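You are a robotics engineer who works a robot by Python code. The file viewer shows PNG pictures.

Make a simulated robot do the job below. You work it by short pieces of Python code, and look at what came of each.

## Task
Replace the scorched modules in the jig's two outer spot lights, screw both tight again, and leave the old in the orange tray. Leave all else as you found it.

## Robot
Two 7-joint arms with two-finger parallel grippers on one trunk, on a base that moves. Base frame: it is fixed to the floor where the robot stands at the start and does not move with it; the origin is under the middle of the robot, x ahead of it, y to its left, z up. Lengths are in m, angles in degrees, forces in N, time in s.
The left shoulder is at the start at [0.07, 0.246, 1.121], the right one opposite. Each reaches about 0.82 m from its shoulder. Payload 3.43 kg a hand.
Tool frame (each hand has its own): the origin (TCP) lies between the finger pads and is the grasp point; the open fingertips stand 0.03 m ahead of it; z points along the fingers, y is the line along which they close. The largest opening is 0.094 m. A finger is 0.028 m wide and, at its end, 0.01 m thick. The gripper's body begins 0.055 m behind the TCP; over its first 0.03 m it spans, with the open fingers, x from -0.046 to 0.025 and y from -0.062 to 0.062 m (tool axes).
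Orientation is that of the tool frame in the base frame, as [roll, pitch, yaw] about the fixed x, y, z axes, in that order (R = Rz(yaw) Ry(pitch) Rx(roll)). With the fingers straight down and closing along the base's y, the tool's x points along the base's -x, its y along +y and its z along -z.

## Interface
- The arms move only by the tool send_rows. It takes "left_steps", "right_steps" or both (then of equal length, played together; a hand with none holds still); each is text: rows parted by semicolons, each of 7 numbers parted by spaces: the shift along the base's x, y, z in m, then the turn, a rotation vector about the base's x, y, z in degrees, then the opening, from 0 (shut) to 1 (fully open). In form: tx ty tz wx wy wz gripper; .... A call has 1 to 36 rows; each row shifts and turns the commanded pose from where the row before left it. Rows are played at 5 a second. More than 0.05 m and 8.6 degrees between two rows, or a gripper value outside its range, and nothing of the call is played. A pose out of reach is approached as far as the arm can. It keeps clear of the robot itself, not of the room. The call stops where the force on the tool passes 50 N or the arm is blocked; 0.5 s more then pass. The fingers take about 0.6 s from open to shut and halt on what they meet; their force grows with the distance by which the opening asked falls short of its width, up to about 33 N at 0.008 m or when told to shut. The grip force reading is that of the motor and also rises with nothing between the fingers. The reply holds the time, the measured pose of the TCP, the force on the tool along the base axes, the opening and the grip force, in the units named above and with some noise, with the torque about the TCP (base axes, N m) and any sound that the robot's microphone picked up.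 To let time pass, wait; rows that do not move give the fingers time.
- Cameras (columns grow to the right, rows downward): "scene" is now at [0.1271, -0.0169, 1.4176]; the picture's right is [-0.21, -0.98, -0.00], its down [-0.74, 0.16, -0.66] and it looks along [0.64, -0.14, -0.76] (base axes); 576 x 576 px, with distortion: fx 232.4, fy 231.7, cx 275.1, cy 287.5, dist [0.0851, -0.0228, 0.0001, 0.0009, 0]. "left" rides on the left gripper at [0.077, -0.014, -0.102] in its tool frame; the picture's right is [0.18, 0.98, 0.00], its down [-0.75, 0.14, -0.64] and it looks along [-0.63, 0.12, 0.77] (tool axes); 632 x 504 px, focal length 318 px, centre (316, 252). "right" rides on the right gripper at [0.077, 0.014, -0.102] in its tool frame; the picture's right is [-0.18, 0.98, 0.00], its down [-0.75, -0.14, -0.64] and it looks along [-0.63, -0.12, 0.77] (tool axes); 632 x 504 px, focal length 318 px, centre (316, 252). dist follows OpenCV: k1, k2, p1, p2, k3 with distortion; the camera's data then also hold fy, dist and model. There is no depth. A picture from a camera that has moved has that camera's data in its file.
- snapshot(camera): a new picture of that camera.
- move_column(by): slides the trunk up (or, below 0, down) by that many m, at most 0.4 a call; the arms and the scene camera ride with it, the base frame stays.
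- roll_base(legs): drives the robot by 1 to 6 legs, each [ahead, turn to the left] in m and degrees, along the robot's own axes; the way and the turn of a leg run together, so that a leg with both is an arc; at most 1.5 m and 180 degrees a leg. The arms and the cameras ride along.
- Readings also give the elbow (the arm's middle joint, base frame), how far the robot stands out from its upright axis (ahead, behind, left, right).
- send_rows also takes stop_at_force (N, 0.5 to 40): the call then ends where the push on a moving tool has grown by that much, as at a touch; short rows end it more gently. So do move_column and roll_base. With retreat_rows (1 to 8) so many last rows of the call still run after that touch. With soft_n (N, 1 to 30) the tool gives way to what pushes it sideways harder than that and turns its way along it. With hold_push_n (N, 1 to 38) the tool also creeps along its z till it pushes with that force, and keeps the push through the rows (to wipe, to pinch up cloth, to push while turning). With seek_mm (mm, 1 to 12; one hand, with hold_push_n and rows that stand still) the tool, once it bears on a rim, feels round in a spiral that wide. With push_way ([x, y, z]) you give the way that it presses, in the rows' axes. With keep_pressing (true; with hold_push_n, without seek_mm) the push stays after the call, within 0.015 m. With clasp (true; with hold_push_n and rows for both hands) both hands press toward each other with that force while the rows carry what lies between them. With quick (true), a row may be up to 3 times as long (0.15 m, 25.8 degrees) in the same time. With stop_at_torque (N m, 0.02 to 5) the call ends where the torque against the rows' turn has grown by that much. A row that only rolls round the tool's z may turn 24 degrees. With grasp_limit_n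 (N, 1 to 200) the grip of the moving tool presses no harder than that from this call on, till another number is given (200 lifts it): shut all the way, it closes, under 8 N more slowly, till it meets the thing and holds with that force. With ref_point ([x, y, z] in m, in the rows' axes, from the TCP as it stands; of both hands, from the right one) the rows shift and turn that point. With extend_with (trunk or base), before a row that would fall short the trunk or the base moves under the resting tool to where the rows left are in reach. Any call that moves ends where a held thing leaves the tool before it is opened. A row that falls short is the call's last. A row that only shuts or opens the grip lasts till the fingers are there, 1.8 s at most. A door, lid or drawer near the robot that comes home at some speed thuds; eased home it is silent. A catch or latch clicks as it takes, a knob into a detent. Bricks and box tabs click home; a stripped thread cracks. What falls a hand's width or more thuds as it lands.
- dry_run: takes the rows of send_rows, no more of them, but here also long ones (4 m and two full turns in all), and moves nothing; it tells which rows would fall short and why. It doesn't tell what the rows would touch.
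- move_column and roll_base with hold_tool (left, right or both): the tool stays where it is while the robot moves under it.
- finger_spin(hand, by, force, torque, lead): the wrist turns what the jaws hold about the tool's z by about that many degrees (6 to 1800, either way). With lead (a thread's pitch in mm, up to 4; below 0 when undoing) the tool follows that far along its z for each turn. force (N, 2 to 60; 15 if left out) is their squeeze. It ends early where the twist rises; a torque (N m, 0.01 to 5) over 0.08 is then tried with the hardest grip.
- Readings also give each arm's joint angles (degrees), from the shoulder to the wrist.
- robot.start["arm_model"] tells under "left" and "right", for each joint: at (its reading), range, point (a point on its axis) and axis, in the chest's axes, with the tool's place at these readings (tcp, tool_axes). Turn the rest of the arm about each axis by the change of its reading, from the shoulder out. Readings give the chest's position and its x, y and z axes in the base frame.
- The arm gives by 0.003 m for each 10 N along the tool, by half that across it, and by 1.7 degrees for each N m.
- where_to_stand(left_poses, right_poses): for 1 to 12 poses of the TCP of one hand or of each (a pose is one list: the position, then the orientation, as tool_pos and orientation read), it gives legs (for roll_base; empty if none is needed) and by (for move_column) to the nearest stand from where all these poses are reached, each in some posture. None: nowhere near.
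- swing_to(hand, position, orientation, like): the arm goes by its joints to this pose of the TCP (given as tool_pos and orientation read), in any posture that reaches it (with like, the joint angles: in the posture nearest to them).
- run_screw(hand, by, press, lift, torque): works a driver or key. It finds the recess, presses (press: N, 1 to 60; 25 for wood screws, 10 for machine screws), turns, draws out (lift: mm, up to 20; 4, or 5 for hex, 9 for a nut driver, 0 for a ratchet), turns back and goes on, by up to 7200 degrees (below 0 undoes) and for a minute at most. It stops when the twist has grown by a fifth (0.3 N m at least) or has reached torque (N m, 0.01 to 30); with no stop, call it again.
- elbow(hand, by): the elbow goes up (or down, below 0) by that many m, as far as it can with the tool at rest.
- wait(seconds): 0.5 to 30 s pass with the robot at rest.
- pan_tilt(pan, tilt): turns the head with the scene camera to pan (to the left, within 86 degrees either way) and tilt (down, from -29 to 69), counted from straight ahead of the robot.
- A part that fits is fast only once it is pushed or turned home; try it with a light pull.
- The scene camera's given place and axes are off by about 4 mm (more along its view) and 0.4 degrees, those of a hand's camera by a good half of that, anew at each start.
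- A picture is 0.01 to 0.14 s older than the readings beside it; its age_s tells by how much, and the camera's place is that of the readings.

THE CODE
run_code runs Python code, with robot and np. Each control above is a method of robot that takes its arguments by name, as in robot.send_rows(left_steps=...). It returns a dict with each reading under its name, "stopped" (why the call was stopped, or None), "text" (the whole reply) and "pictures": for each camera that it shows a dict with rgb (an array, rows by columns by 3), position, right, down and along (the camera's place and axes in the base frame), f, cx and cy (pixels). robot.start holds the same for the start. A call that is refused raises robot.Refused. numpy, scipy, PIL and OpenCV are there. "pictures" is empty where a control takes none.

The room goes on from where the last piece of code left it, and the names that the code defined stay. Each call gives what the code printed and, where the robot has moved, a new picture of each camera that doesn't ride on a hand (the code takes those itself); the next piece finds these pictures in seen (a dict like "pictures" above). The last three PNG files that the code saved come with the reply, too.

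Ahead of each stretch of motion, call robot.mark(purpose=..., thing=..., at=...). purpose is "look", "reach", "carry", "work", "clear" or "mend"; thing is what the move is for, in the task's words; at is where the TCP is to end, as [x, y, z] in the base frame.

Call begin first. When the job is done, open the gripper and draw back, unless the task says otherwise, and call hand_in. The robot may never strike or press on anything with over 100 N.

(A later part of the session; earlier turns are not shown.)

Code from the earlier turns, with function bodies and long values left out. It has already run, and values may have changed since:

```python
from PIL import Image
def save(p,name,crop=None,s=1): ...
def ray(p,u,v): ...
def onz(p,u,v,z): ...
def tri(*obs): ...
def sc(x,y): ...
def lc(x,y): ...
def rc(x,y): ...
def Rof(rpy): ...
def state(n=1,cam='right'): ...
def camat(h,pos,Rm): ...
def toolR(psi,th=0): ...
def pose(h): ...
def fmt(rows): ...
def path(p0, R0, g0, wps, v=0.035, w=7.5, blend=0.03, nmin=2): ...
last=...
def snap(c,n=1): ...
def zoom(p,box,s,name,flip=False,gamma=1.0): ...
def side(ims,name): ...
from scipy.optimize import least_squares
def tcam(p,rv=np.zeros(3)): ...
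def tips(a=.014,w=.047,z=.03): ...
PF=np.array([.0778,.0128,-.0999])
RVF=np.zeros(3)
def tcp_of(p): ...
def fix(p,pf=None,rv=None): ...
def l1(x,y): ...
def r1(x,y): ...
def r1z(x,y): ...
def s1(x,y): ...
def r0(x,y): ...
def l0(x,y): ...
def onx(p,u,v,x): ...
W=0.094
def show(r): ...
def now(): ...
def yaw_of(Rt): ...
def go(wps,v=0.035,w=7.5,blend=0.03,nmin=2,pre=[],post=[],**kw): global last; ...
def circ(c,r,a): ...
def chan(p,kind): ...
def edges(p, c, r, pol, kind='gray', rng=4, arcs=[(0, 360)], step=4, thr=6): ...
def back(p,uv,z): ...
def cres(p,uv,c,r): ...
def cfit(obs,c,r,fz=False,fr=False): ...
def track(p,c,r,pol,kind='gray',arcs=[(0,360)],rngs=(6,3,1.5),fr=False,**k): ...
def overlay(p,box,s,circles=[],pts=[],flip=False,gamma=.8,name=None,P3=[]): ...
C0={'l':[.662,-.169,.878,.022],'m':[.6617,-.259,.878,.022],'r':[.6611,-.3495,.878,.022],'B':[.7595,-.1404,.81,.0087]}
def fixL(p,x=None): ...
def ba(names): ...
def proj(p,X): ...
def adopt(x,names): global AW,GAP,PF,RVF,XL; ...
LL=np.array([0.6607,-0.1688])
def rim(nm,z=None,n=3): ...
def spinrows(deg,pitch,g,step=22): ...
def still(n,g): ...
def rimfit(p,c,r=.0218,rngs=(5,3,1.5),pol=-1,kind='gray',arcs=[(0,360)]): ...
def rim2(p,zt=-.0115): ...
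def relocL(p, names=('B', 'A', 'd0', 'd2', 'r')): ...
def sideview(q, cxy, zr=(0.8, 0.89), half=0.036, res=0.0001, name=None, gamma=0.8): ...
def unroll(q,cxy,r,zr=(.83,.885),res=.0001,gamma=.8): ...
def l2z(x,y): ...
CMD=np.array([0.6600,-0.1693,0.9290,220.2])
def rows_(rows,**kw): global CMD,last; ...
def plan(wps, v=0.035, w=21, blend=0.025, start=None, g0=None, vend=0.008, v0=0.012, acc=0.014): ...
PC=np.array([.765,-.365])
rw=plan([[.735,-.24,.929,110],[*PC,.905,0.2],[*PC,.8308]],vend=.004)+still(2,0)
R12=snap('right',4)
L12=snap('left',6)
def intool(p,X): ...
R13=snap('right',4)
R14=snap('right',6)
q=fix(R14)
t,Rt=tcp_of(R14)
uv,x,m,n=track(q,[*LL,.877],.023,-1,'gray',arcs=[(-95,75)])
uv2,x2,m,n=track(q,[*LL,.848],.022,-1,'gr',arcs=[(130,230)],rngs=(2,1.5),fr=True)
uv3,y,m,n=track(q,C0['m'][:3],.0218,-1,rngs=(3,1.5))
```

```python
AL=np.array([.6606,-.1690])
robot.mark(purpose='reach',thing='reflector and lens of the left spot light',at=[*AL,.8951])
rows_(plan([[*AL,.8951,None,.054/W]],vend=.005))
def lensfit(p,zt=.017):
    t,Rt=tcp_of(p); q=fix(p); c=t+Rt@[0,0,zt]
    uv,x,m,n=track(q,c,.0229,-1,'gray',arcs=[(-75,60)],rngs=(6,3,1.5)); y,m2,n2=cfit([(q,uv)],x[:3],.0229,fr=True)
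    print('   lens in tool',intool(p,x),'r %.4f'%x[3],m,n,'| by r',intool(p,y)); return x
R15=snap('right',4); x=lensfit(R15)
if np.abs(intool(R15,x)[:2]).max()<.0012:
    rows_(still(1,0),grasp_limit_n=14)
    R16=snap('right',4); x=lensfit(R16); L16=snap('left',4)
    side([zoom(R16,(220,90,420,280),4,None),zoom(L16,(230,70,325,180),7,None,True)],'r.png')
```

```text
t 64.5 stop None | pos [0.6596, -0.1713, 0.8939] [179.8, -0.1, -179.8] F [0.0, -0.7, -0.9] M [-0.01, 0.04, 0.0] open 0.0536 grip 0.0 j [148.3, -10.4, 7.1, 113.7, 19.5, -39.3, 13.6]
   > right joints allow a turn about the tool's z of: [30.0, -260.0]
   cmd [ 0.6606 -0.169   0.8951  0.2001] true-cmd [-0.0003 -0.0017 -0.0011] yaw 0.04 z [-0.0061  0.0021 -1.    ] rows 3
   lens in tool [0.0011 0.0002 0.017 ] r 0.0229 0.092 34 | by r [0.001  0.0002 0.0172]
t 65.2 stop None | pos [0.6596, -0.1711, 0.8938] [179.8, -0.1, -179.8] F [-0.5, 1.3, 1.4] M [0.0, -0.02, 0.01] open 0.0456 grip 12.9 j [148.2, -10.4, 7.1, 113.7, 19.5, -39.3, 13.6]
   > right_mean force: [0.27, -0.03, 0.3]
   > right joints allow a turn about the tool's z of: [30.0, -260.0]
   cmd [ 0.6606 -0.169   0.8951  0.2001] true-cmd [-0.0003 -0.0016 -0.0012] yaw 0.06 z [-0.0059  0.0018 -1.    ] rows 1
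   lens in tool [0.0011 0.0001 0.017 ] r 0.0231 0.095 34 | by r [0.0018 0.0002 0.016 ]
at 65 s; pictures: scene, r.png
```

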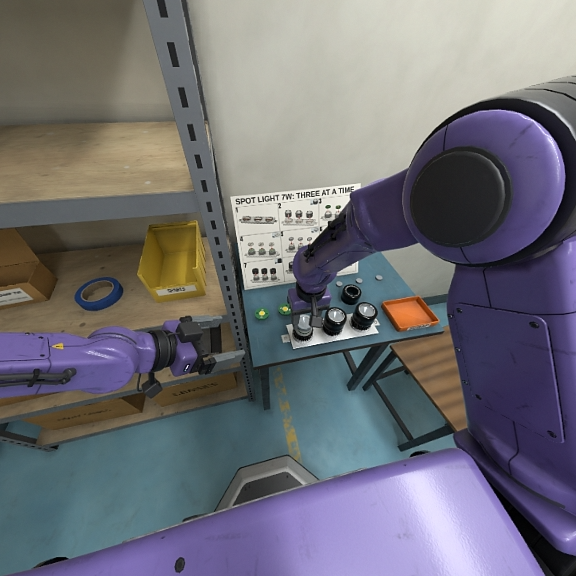

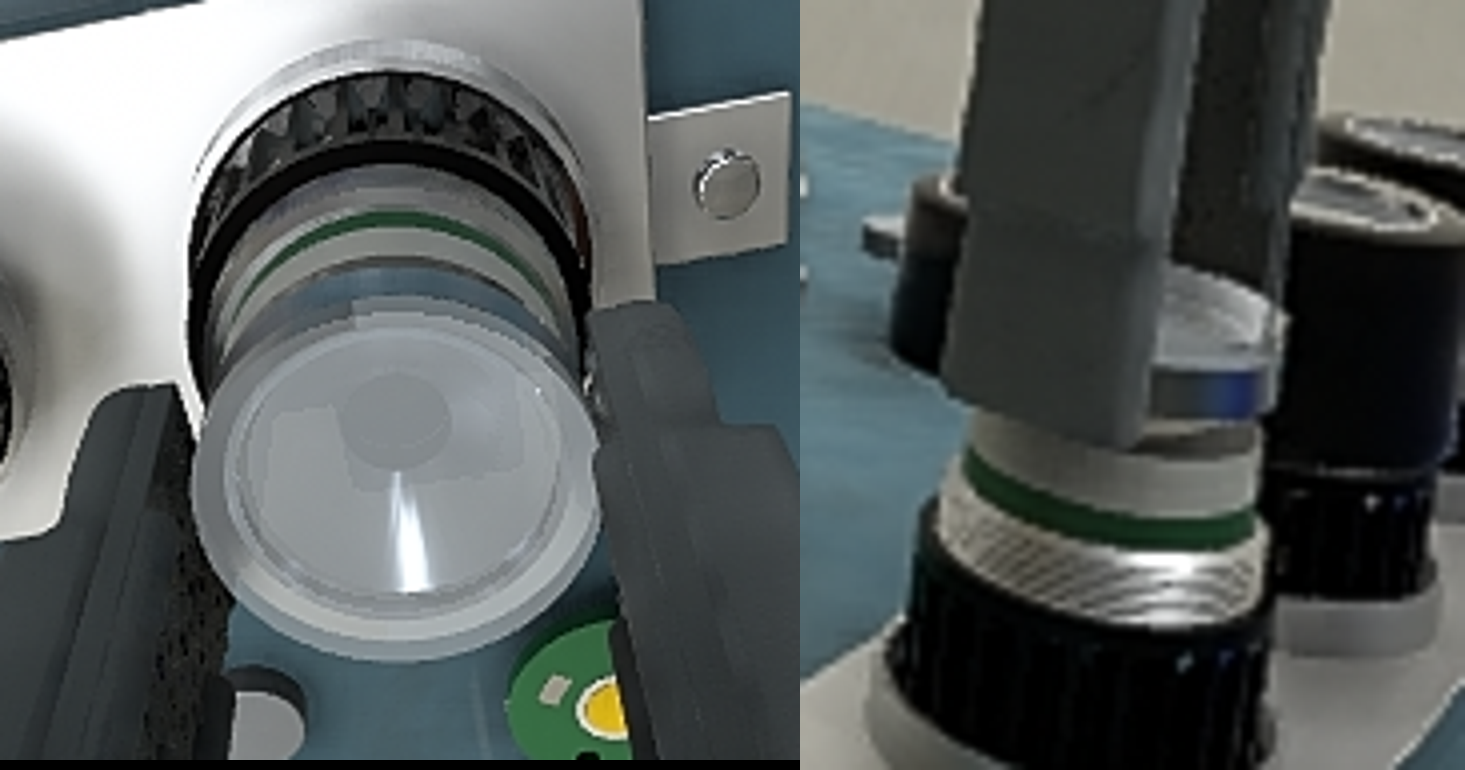

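```python
CMD_refl=CMD.copy()
robot.mark(purpose='carry',thing='reflector and lens of the left spot light',at=[*AL,.93])
rows_(plan([[*AL,.93]],v0=.003,acc=.005,vend=.01))
R17=snap('right',6); x=lensfit(R17); L17=snap('left',8)
side([zoom(R17,(220,60,420,280),4,None),zoom(L17,(230,70,325,195),7,None,True)],'r.png')
q=relocL(L17); im,a,z=sideview(q,LL,(.84,.93))
for rr in (-.02,-.01,0,.01,.02):
    u=int(round((rr+.036)/.0001)); im[::6,u]=(255,0,0)
side([Image.fromarray(im),Image.fromarray(unroll(q,LL,.009,(.84,.93)))],'l.png')
```

```text
t 66.6 stop None | pos [0.6595, -0.1708, 0.9292] [179.8, -0.1, -179.8] F [0.0, -0.6, -0.3] M [-0.01, -0.03, -0.03] open 0.0456 grip 12.6 j [153.7, -9.7, 7.5, 114.3, 20.5, -45.0, 15.8]
   > right joints allow a turn about the tool's z of: [30.0, -260.0]
   cmd [ 0.6606 -0.169   0.93    0.2001] true-cmd [ 0.0005 -0.0004 -0.0004] yaw 0.09 z [-0.0051  0.0034 -1.    ] rows 5
   lens in tool [0.0011 0.0001 0.017 ] r 0.0231 0.085 33 | by r [0.0019 0.0003 0.0158]
at 67 s; pictures: scene, r.png, l.png
```

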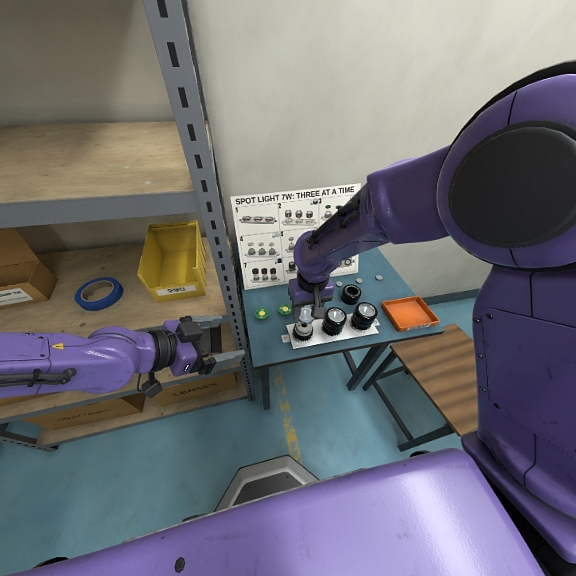

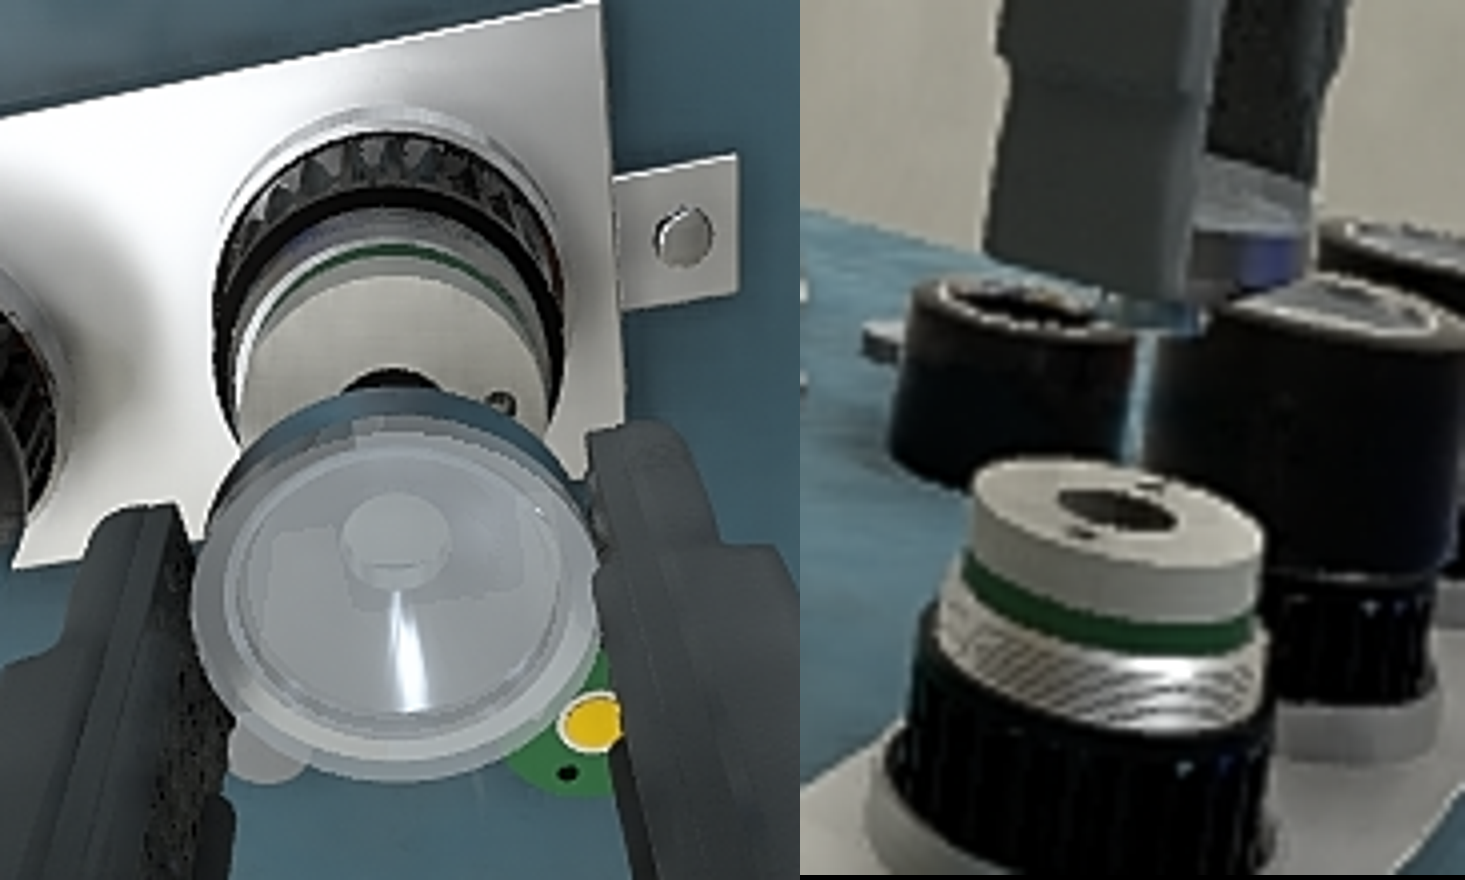

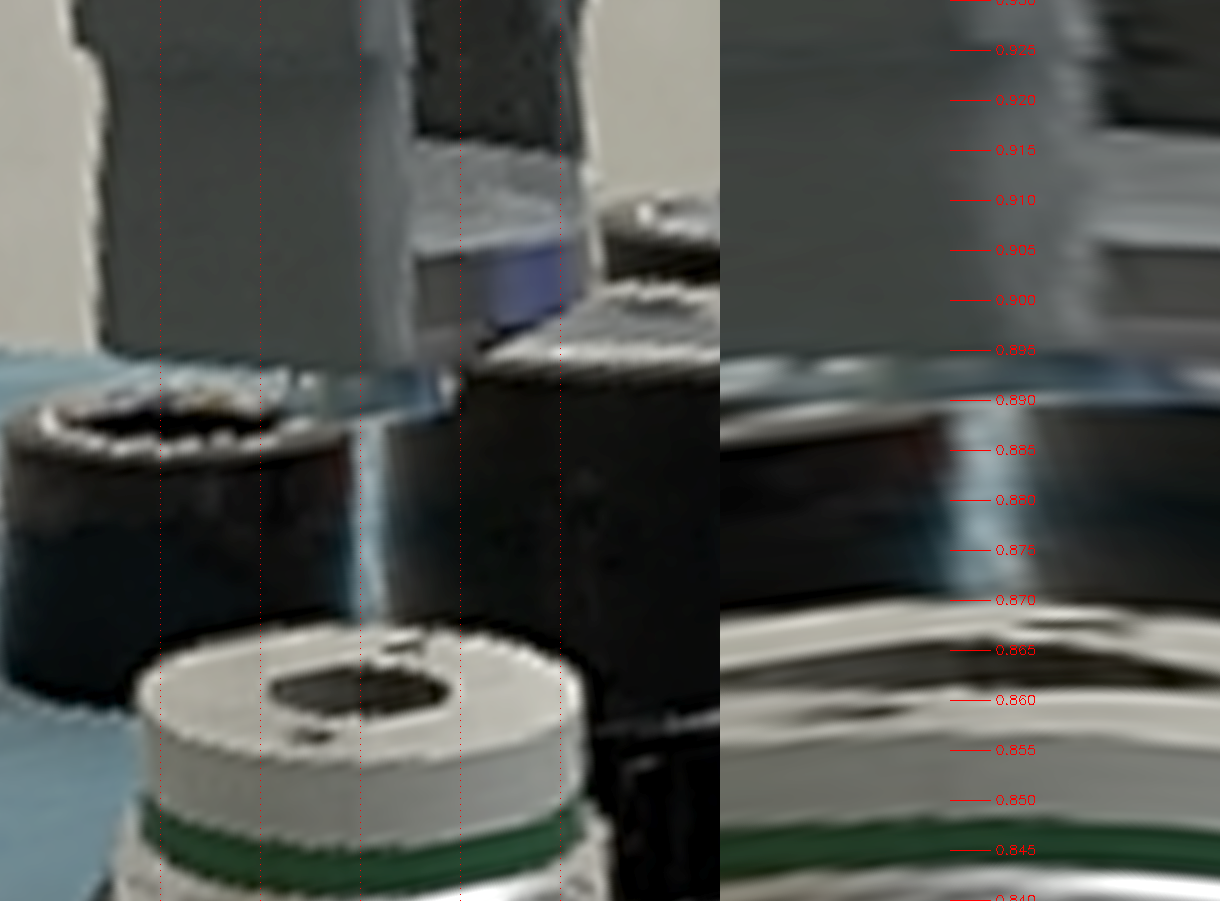

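```python
PR=np.array([.765,-.282])
robot.mark(purpose='carry',thing='reflector and lens of the left spot light',at=[*PR,.8403])
rows_(plan([[.745,-.25,.93],[*PR,.89],[*PR,.8403]],vend=.003,acc=.011)+still(3,0))
R18=snap('right',4); x=lensfit(R18); L18=snap('left',6)
side([zoom(R18,(220,60,420,280),4,None),zoom(L18,(270,100,345,175),10,None,True)],'r.png')
```

```text
t 69.3 stop None | pos [0.7651, -0.2837, 0.8386] [179.8, -0.1, -179.8] F [-1.3, 0.2, 0.3] M [0.01, 0.0, 0.01] open 0.0456 grip 13.0 j [126.0, 2.5, -3.7, 85.9, 14.9, -46.9, 5.9]
   > right_mean force: [-0.06, 0.53, -0.56]
   > right joints allow a turn about the tool's z of: [190.0, -230.0]
   cmd [ 0.765  -0.282   0.8403  0.2001] true-cmd [0.0009 0.0002 0.001 ] yaw 0.15 z [-0.0047  0.0025 -1.    ] rows 13
   lens in tool [0.001  0.0001 0.017 ] r 0.0231 0.096 34 | by r [0.0016 0.0002 0.0162]
at 69 s; pictures: scene, r.png
```

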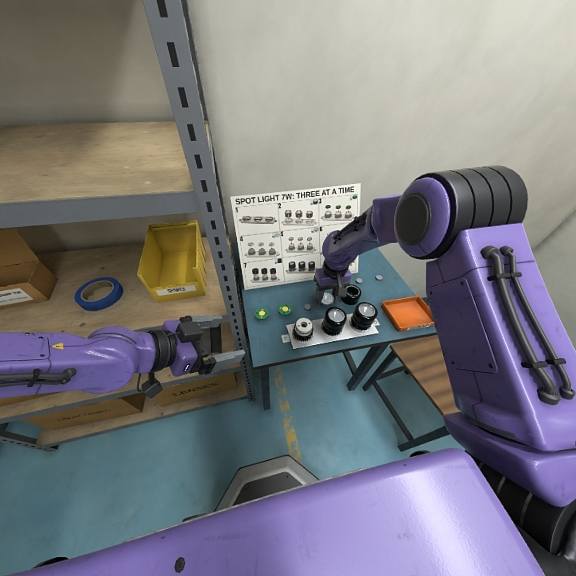

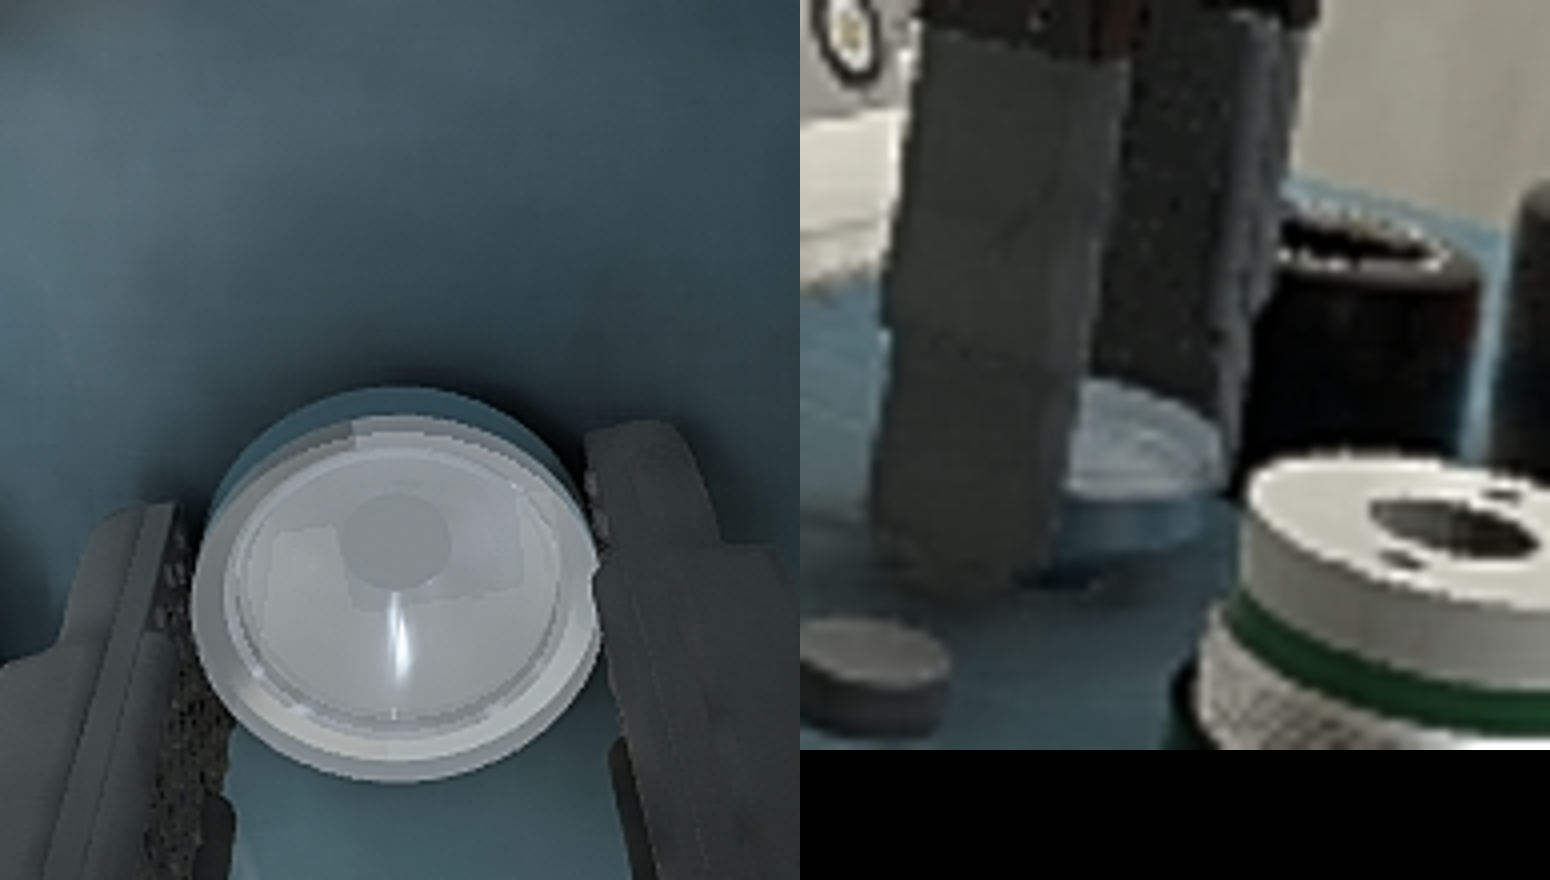

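```python
def fz(): return last['right_mean force'][2]
rows_([[0,0,-.001,0,0,0,0]]+still(3,0))
if fz()<.3: rows_([[0,0,-.0008,0,0,0,0]]+still(3,0))
CMD_reflpark=CMD.copy()
robot.mark(purpose='clear',thing='reflector and lens of the left spot light',at=CMD[:3].tolist())
rows_(still(1,.049/W)+still(1,.056/W))
R19=snap('right',4); x=lensfit(R19); L19=snap('left',6)
side([zoom(R19,(220,60,420,280),4,None),zoom(L19,(270,100,345,175),10,None,True)],'r.png')
```

```text
t 70.2 stop None | pos [0.7651, -0.2821, 0.8391] [179.8, -0.1, -179.8] F [0.2, -0.3, 0.1] M [0.01, -0.02, -0.03] open 0.0456 grip 12.9 j [126.1, 2.4, -3.7, 86.1, 14.8, -46.7, 5.9]
   > right_mean force: [-0.03, -0.09, -0.46]
   > right joints allow a turn about the tool's z of: [190.0, -230.0]
   cmd [ 0.765  -0.282   0.8393  0.2001] true-cmd [-0.      0.0009  0.0004] yaw 0.11 z [-0.0047  0.0036 -1.    ] rows 4
t 71.1 stop None | pos [0.7651, -0.2821, 0.8391] [179.9, 0.0, -179.8] F [-0.8, -1.2, 3.2] M [-0.06, 0.01, 0.04] open 0.0456 grip 12.7 j [126.0, 2.4, -3.7, 86.0, 14.8, -46.7, 5.9]
   > right_mean force: [0.01, -0.17, 2.58]
   > right joints allow a turn about the tool's z of: [190.0, -230.0]
   cmd [ 0.765  -0.282   0.8385  0.2001] true-cmd [-0.      0.001   0.0011] yaw 0.11 z [-0.0043  0.0032 -1.    ] rows 4
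t 71.9 stop None | pos [0.7643, -0.2844, 0.8383] [179.9, -0.1, -179.8] F [-0.2, -0.1, 1.0] M [0.03, 0.01, -0.02] open 0.0561 grip 0.0 j [125.9, 2.5, -3.7, 86.0, 14.8, -46.6, 5.8]
   > right_mean force: [-0.21, 0.04, 1.01]
   > right joints allow a turn about the tool's z of: [190.0, -230.0]
   cmd [ 0.765  -0.282   0.8385  0.2001] true-cmd [0.0001 0.001  0.0013] yaw 0.16 z [-0.0052  0.002  -1.    ] rows 2
   lens in tool [-0.      0.0006  0.017 ] r 0.0232 0.103 34 | by r [0.0009 0.0008 0.0156]
at 72 s; pictures: scene, r.png
```

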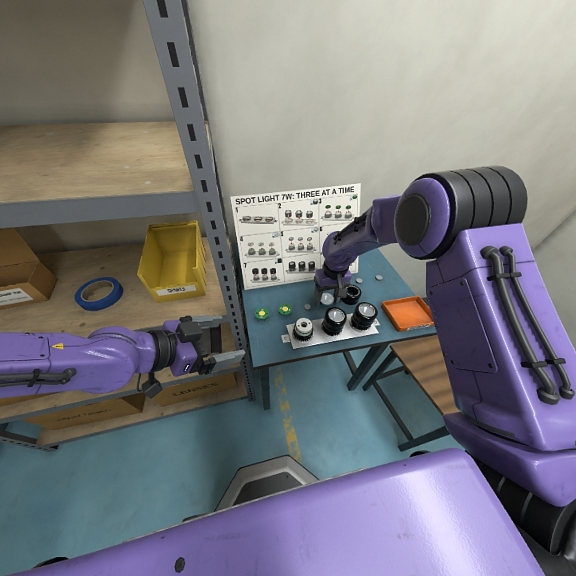

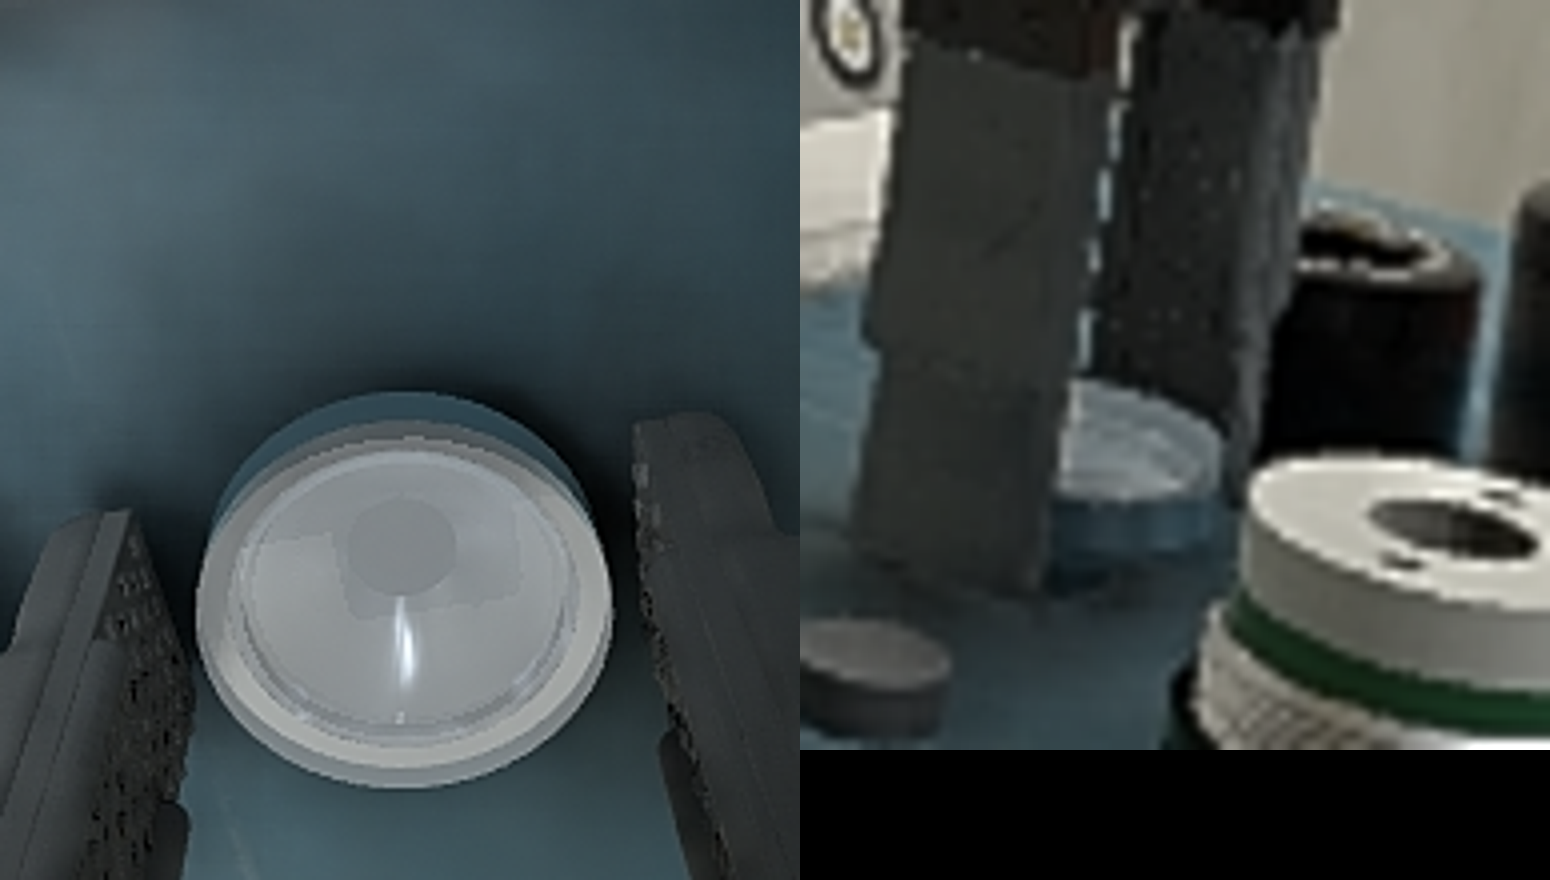

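```python
AL=np.array([.6601,-.1690])
robot.mark(purpose='reach',thing='holder of the left spot light',at=[*AL,.8858])
rows_(plan([[*PR,.928],[*AL,.928],[*AL,.8858,None,.054/W]],v0=.008,vend=.005,blend=.025))
R20=snap('right',6); L20=snap('left',6)
side([zoom(R20,(240,90,400,260),5,None),zoom(L20,(240,70,325,165),7,None,True)],'r.png')
```

```text
t 74.5 stop None | pos [0.6607, -0.17, 0.8857] [180.0, -0.5, -179.8] F [-0.2, -0.6, -0.1] M [-0.01, -0.03, -0.05] open 0.0534 grip 0.0 j [146.8, -10.9, 6.9, 113.5, 19.8, -38.2, 13.0]
   > right joints allow a turn about the tool's z of: [20.0, -260.0]
   cmd [ 0.6601 -0.169   0.8858  0.2001] true-cmd [ 0.0006 -0.0005  0.0007] yaw 0.19 z [-0.0099 -0.0005 -1.    ] rows 11
at 74 s; pictures: scene, r.png
```

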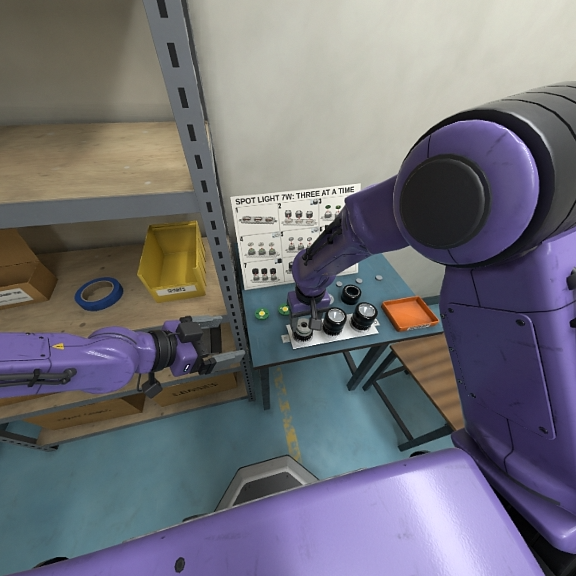

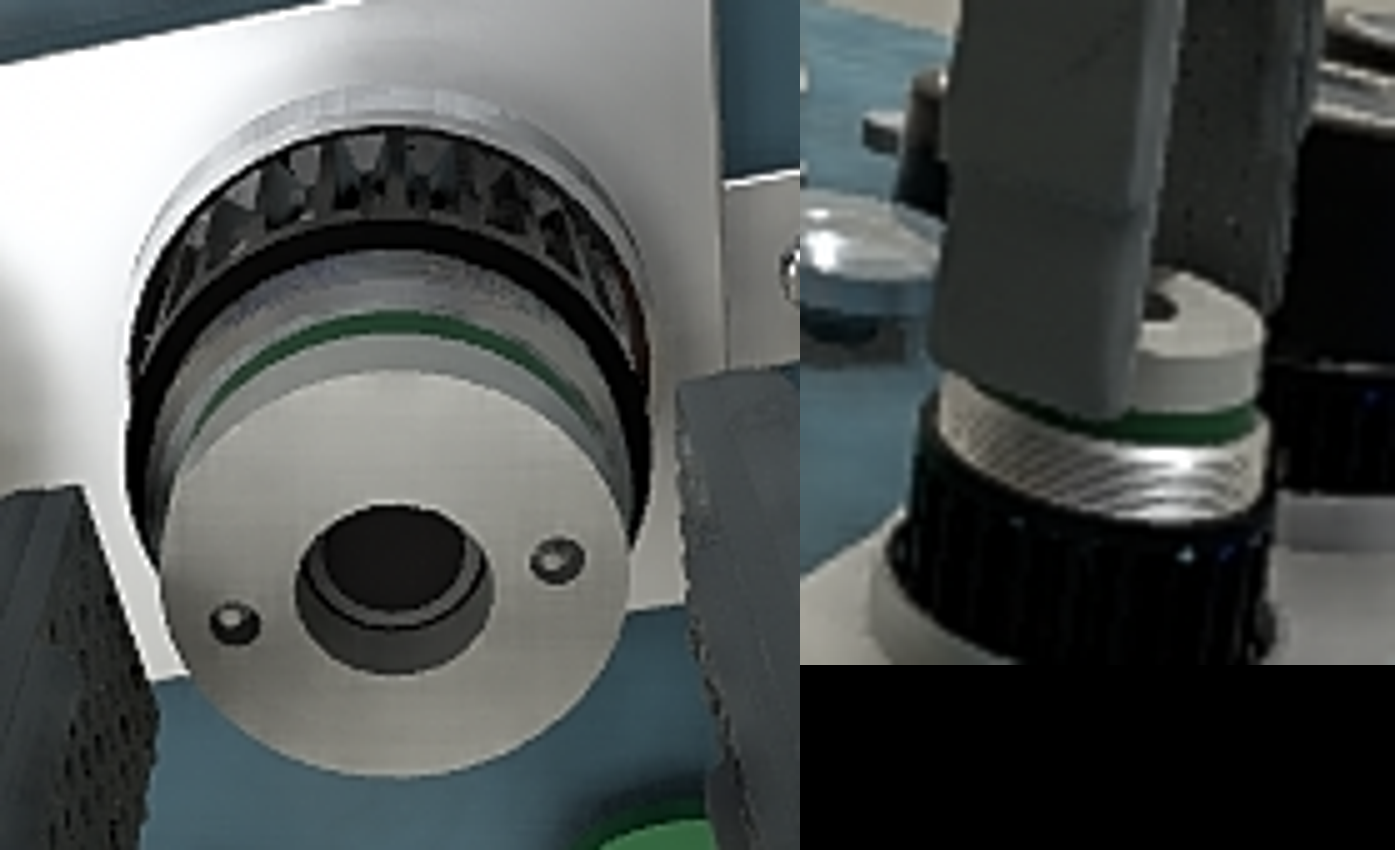

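```python
def tview(p):
    # the picture in a frame fixed to the tool (x ahead, y left, z up, origin at the TCP)
    c=tcam(PF,RVF); S_=np.diag([-1.,1,-1]); q=dict(p)
    for k in ['position','right','down','along']: q[k]=S_@c[k]
    return q
def holderfit(p,c=(0,0,-.0242),yaw=90,fz=False,rngs=(7,3,1.5)):
    q=tview(p)
    uvi,xi,mi,ni=track(q,c,.0093,1,'gray',rngs=rngs)
    uv=edges(q,xi[:3],.022,-1,'gray',2,arcs=[(-65,55)]); uvb=edges(q,xi[:3],.022,0,'gray',1.5,arcs=[(130,230)],thr=3)
    uv=np.vstack([u for u in (uv,uvb) if len(u)])
    x,m,n=cfit([(q,uv)],xi[:3],.022,fz=fz,fr=True)
    xi,mi,ni=cfit([(q,uvi)],x[:3],.0093,fz=True)
    hs=[]
    for s in (1,-1):
        u,h,mh,nh=track(q,xi[:3]+s*.0155*np.array([np.cos(np.radians(yaw)),np.sin(np.radians(yaw)),0]),.0024,1,rngs=(2.5,1.5)); hs.append(h)
    d=hs[0]-hs[1]
    print('   holder outer',x,m,n,'inner',xi,mi,'holes',hs[0],hs[1],'ang %.2f sep %.4f'%(np.degrees(np.arctan2(d[1],d[0])),np.hypot(*d[:2])))
    return x,xi,hs
x,xi,hs=holderfit(R20)
if abs(x[1])<.001 and abs(x[0])<.0015 and -.0262<x[2]<-.0228:
    rows_(still(1,0),grasp_limit_n=14)
    R21=snap('right',4); holderfit(R21); CMD_hold=CMD.copy()
    robot.mark(purpose='carry',thing='holder of the left spot light',at=[*AL,.925])
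    rows_([[0,0,d,0,0,0,0] for d in (.002,.004,.005,.008,.011,.009)])
    R22=snap('right',4); holderfit(R22); L22=snap('left',6)
    side([zoom(R22,(240,70,400,260),4.5,None),zoom(L22,(240,70,325,185),7,None,True)],'r.png')
```

```text
holder outer [-0.0001 -0.0002 -0.0247  0.022 ] 0.12 53 inner [-0.     -0.0002 -0.0247  0.0093] 0.099 holes [-0.0008  0.0151 -0.0247  0.0025] [ 0.0006 -0.0157 -0.0247  0.0025] ang 92.65 sep 0.0308
t 75.4 stop None | pos [0.6607, -0.17, 0.8855] [180.0, -0.6, -179.8] F [-0.1, 0.2, 1.2] M [0.01, 0.01, -0.03] open 0.0428 grip 12.2 j [146.7, -10.9, 6.9, 113.4, 19.8, -38.2, 13.0]
   > right_mean force: [-0.11, 0.04, 0.02]
   > right joints allow a turn about the tool's z of: [20.0, -260.0]
   cmd [ 0.6601 -0.169   0.8858  0.2001] true-cmd [ 0.0007 -0.0005  0.0003] yaw 0.19 z [-0.0101 -0.0002 -0.9999] rows 1
   holder outer [ 0.      0.0002 -0.0245  0.022 ] 0.122 52 inner [-0.      0.0002 -0.0245  0.0093] 0.102 holes [-0.0008  0.0155 -0.0245  0.0025] [ 0.0007 -0.0152 -0.0245  0.0025] ang 92.80 sep 0.0308
t 77.1 stop None | pos [0.6596, -0.1715, 0.9228] [180.0, -0.5, -179.8] F [-0.6, 0.2, -0.7] M [-0.03, -0.02, 0.0] open 0.0428 grip 12.5 j [152.9, -10.1, 7.3, 114.1, 20.8, -44.6, 15.3]
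   > right joints allow a turn about the tool's z of: [30.0, -260.0]
   cmd [ 0.6601 -0.169   0.9248  0.2001] true-cmd [-0.0014 -0.0005 -0.0005] yaw 0.18 z [-0.01    0.0008 -0.9999] rows 6
   holder outer [-0.      0.0001 -0.0245  0.022 ] 0.15 53 inner [-0.0001  0.0002 -0.0245  0.0093] 0.108 holes [-0.0008  0.0155 -0.0245  0.0025] [ 0.0007 -0.0153 -0.0245  0.0024] ang 92.83 sep 0.0308
at 77 s; pictures: scene, r.png
```

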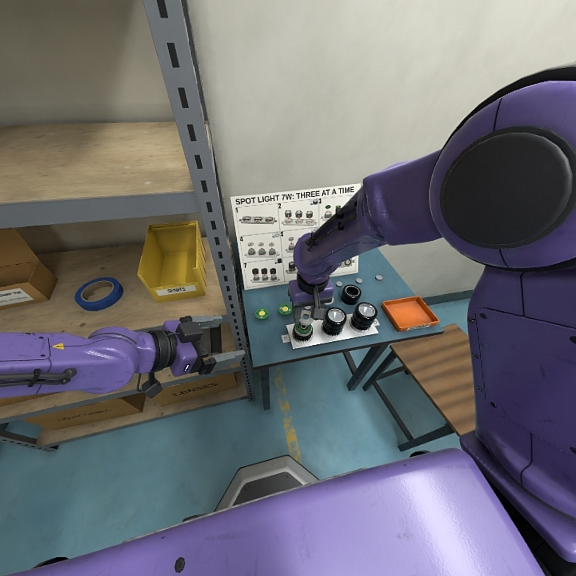

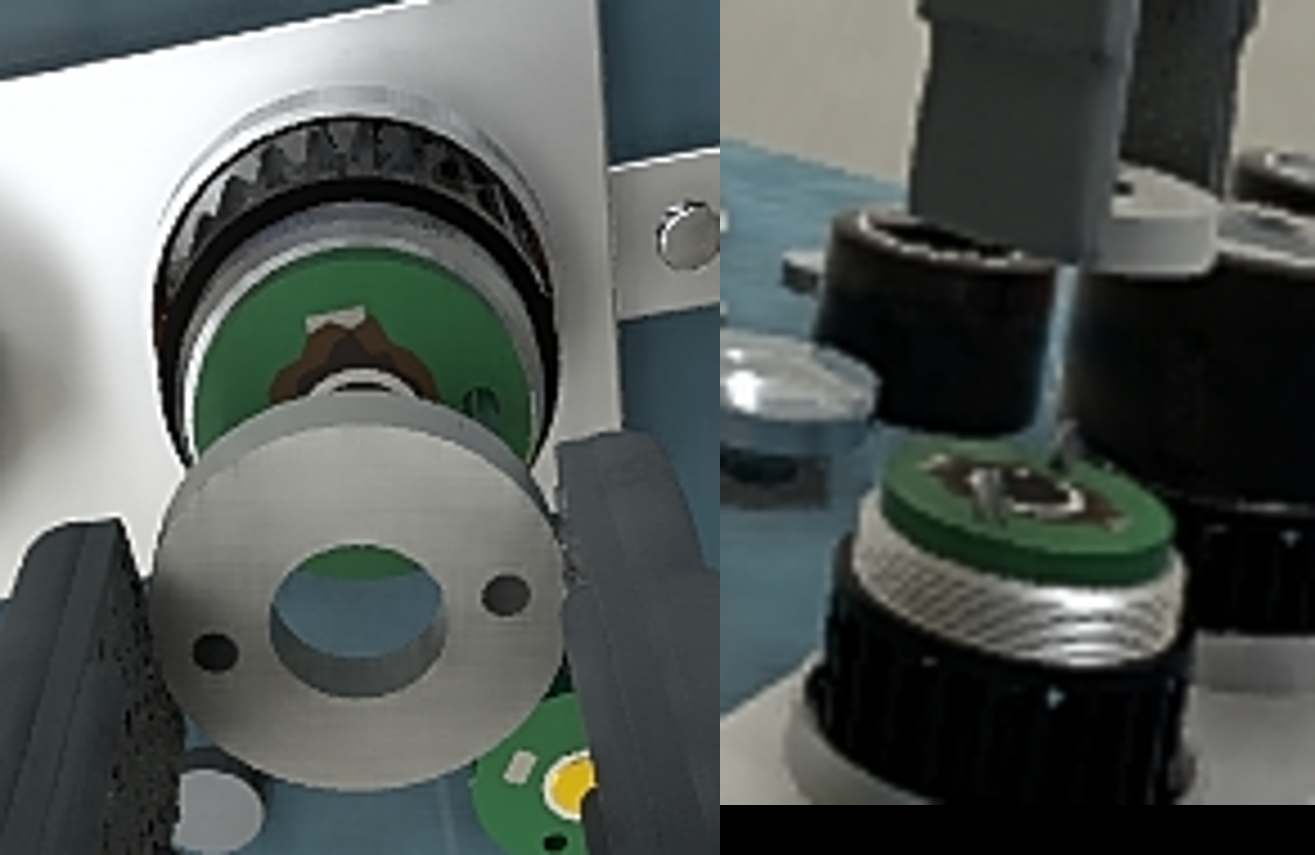

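```python
PH=np.array([.797,-.213])
robot.mark(purpose='carry',thing='holder of the left spot light',at=[*PH,.8325])
rows_(plan([[.775,-.206,.925],[*PH,.88],[*PH,.8325]],vend=.003,acc=.012)+still(3,0))
if fz()<.3: rows_([[0,0,-.001,0,0,0,0]]+still(3,0))
CMD_holdpark=CMD.copy()
robot.mark(purpose='clear',thing='holder of the left spot light',at=CMD[:3].tolist())
rows_(still(1,.047/W)+still(1,.055/W))
R23=snap('right',4); holderfit(R23)
robot.mark(purpose='reach',thing='scorched module of the left spot light',at=[*AL,.8800])
rows_(plan([[*PH,.925],[*AL,.925],[*AL,.8800,None,.054/W]],v0=.008,vend=.004,blend=.025)+still(2,.054/W))
R24=snap('right',6); L24=snap('left',6)
side([zoom(R24,(240,90,400,260),5,None),zoom(L24,(240,70,325,165),7,None,True)],'r.png')
```

```text
t 79.5 stop None | pos [0.7967, -0.2142, 0.833] [180.0, -0.1, -179.7] F [0.9, -1.1, 1.1] M [-0.01, -0.01, 0.0] open 0.0428 grip 12.2 j [120.4, -5.2, -0.7, 76.0, 18.3, -51.9, 14.2]
   > right_mean force: [0.03, -0.07, -0.14]
   > right joints allow a turn about the tool's z of: [130.0, -230.0]
   cmd [ 0.797  -0.213   0.8325  0.2001] true-cmd [-0.0011 -0.0003 -0.0002] yaw 0.19 z [-0.0046 -0.0009 -1.    ] rows 12
t 80.4 stop None | pos [0.797, -0.2141, 0.8326] [180.0, -0.2, -179.7] F [0.8, -0.6, 2.0] M [0.02, 0.01, 0.01] open 0.0428 grip 11.9 j [120.2, -5.1, -0.7, 75.7, 18.3, -52.1, 14.3]
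   > right_mean force: [0.34, -0.1, 2.74]
   > right joints allow a turn about the tool's z of: [140.0, -230.0]
   cmd [ 0.797  -0.213   0.8315  0.2001] true-cmd [-0.0009 -0.0003  0.0003] yaw 0.17 z [-0.0062 -0.0003 -1.    ] rows 4
t 81.4 stop None | pos [0.7973, -0.2149, 0.8324] [180.0, -0.2, -179.6] F [-0.6, 0.0, -0.4] M [0.0, 0.0, -0.01] open 0.0544 grip 0.0 j [120.1, -5.1, -0.7, 75.6, 18.4, -52.2, 14.3]
   > right_mean force: [0.4, -0.09, 0.41]
   > right joints allow a turn about the tool's z of: [140.0, -230.0]
   cmd [ 0.797  -0.213   0.8315  0.2001] true-cmd [-0.0004 -0.     -0.0001] yaw 0.20 z [-0.0074 -0.0009 -1.    ] rows 2
   holder outer [-0.0001  0.0001 -0.024   0.022 ] 0.075 55 inner [-0.0001  0.     -0.024   0.0093] 0.101 holes [-0.0009  0.0155 -0.024   0.0025] [ 0.0007 -0.0154 -0.024   0.0025] ang 92.95 sep 0.0309
t 84.2 stop None | pos [0.6608, -0.1707, 0.8791] [180.0, -0.2, -179.6] F [0.6, -0.4, -0.2] M [0.02, 0.01, -0.05] open 0.0544 grip 0.0 j [145.7, -10.8, 6.7, 113.3, 19.3, -36.9, 12.6]
   > right_mean force: [-0.06, 0.04, -0.32]
   > right joints allow a turn about the tool's z of: [20.0, -260.0]
   cmd [ 0.6601 -0.169   0.88    0.2001] true-cmd [ 0.0008 -0.0026  0.0003] yaw 0.12 z [-0.0053  0.     -1.    ] rows 13
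at 84 s; pictures: scene, r.png
```

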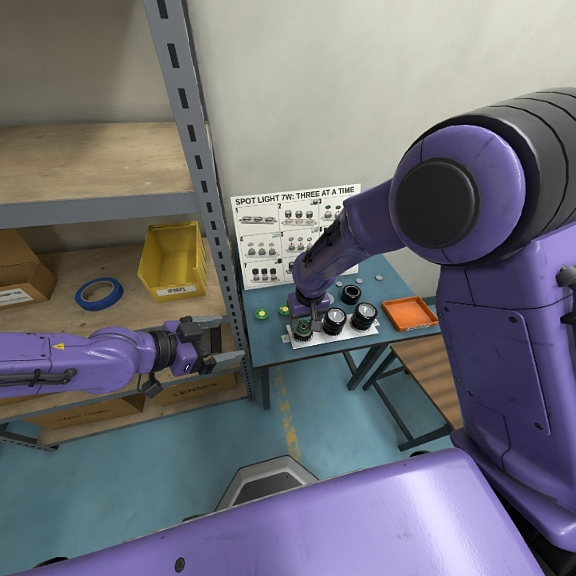

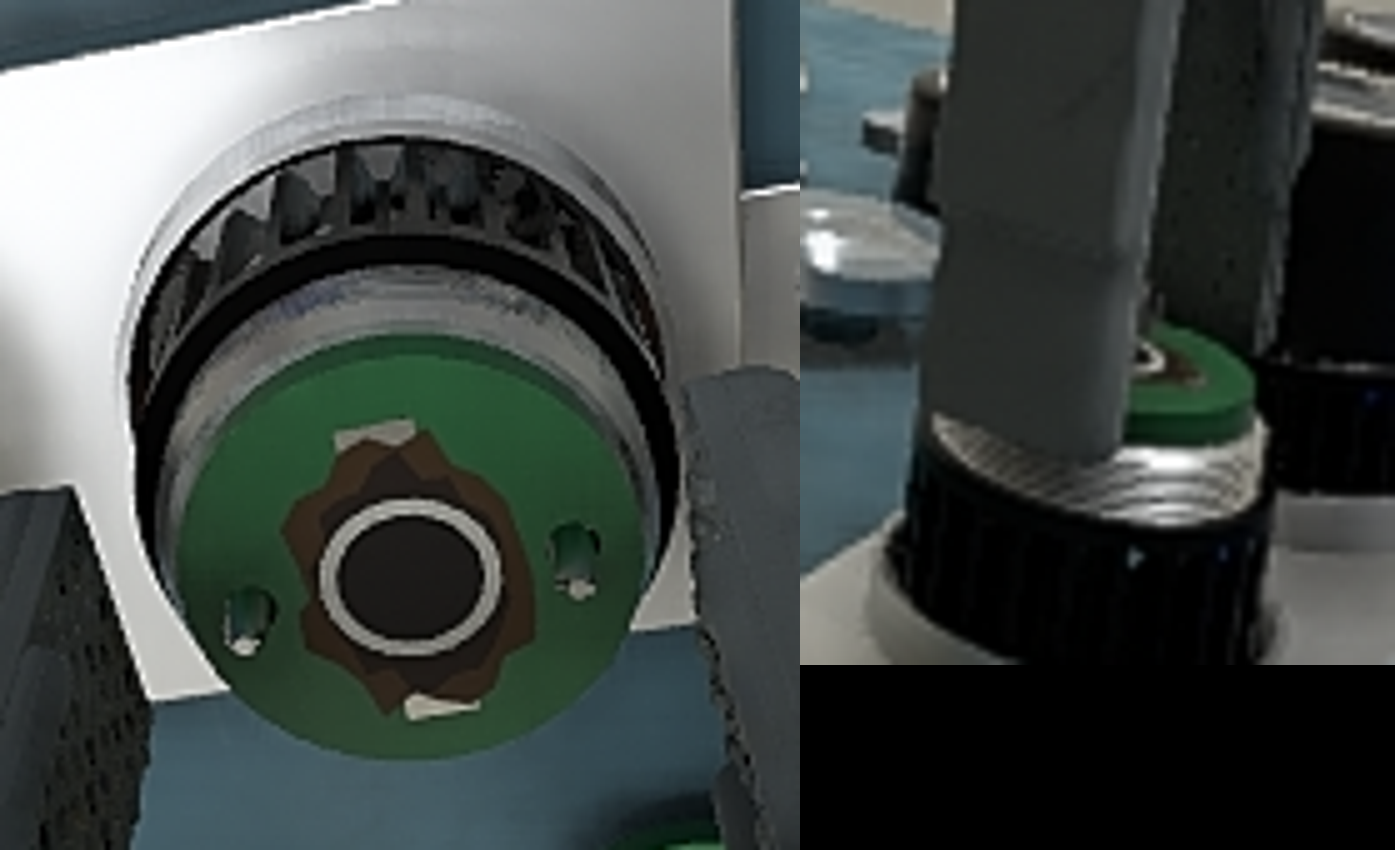

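```python
def modfit(p,c=(0,0,-.0265),yaw=None,arcs=[(-60,50)],q=None,pr=True,rngs=(7,3,1.5),fz=False):
    q=tview(p) if q is None else q
    uvi,xi,mi,ni=track(q,np.array(c)+[0,0,.0005],.0087,-1,'red',rngs=rngs)
    uv=edges(q,xi[:3]-[0,0,.0005],.022,-1,'green',2.5,arcs=arcs,thr=2)
    def F(x):
        cc=np.r_[x[:2],c[2] if fz else x[2]]
        return np.r_[cres(q,uvi,cc+[0,0,.0005],x[3]),cres(q,uv,cc,.022),(x[3]-.0087)/.0003]
    f=least_squares(F,np.r_[xi[:2],c[2],.0087],x_scale=.001,loss='cauchy',f_scale=.3); x=f.x
    if pr: print('   module',x,'med %.2f'%np.median(np.abs(f.fun)),len(uvi),len(uv))
    if yaw is None: return x
    hs=[]
    for s in (1,-1):
        u,h,mh,nh=track(q,x[:3]+s*.0154*np.array([np.cos(np.radians(yaw)),np.sin(np.radians(yaw)),0]),.0024,1,rngs=(3,2,1.5),thr=2); hs.append(h)
    d=hs[0]-hs[1]; ang=np.degrees(np.arctan2(d[1],d[0]))
    if pr: print('   holes',hs[0],hs[1],'mid',(hs[0]+hs[1])[:2]/2,'ang %.2f sep %.4f'%(ang,np.hypot(*d[:2])))
    return x,hs,ang
x=modfit(R24)
overlay(tview(R24),(260,140,390,255),9,circles=[np.r_[x[:3],.022],np.r_[x[:2],x[2]-.005,.022],np.r_[x[:2],x[2]+.0005,.0087]],name='r.png')
```

```text
module [-0.0004  0.0013 -0.0266  0.0085] med 0.09 90 28
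at 84 s; pictures: r.png
```

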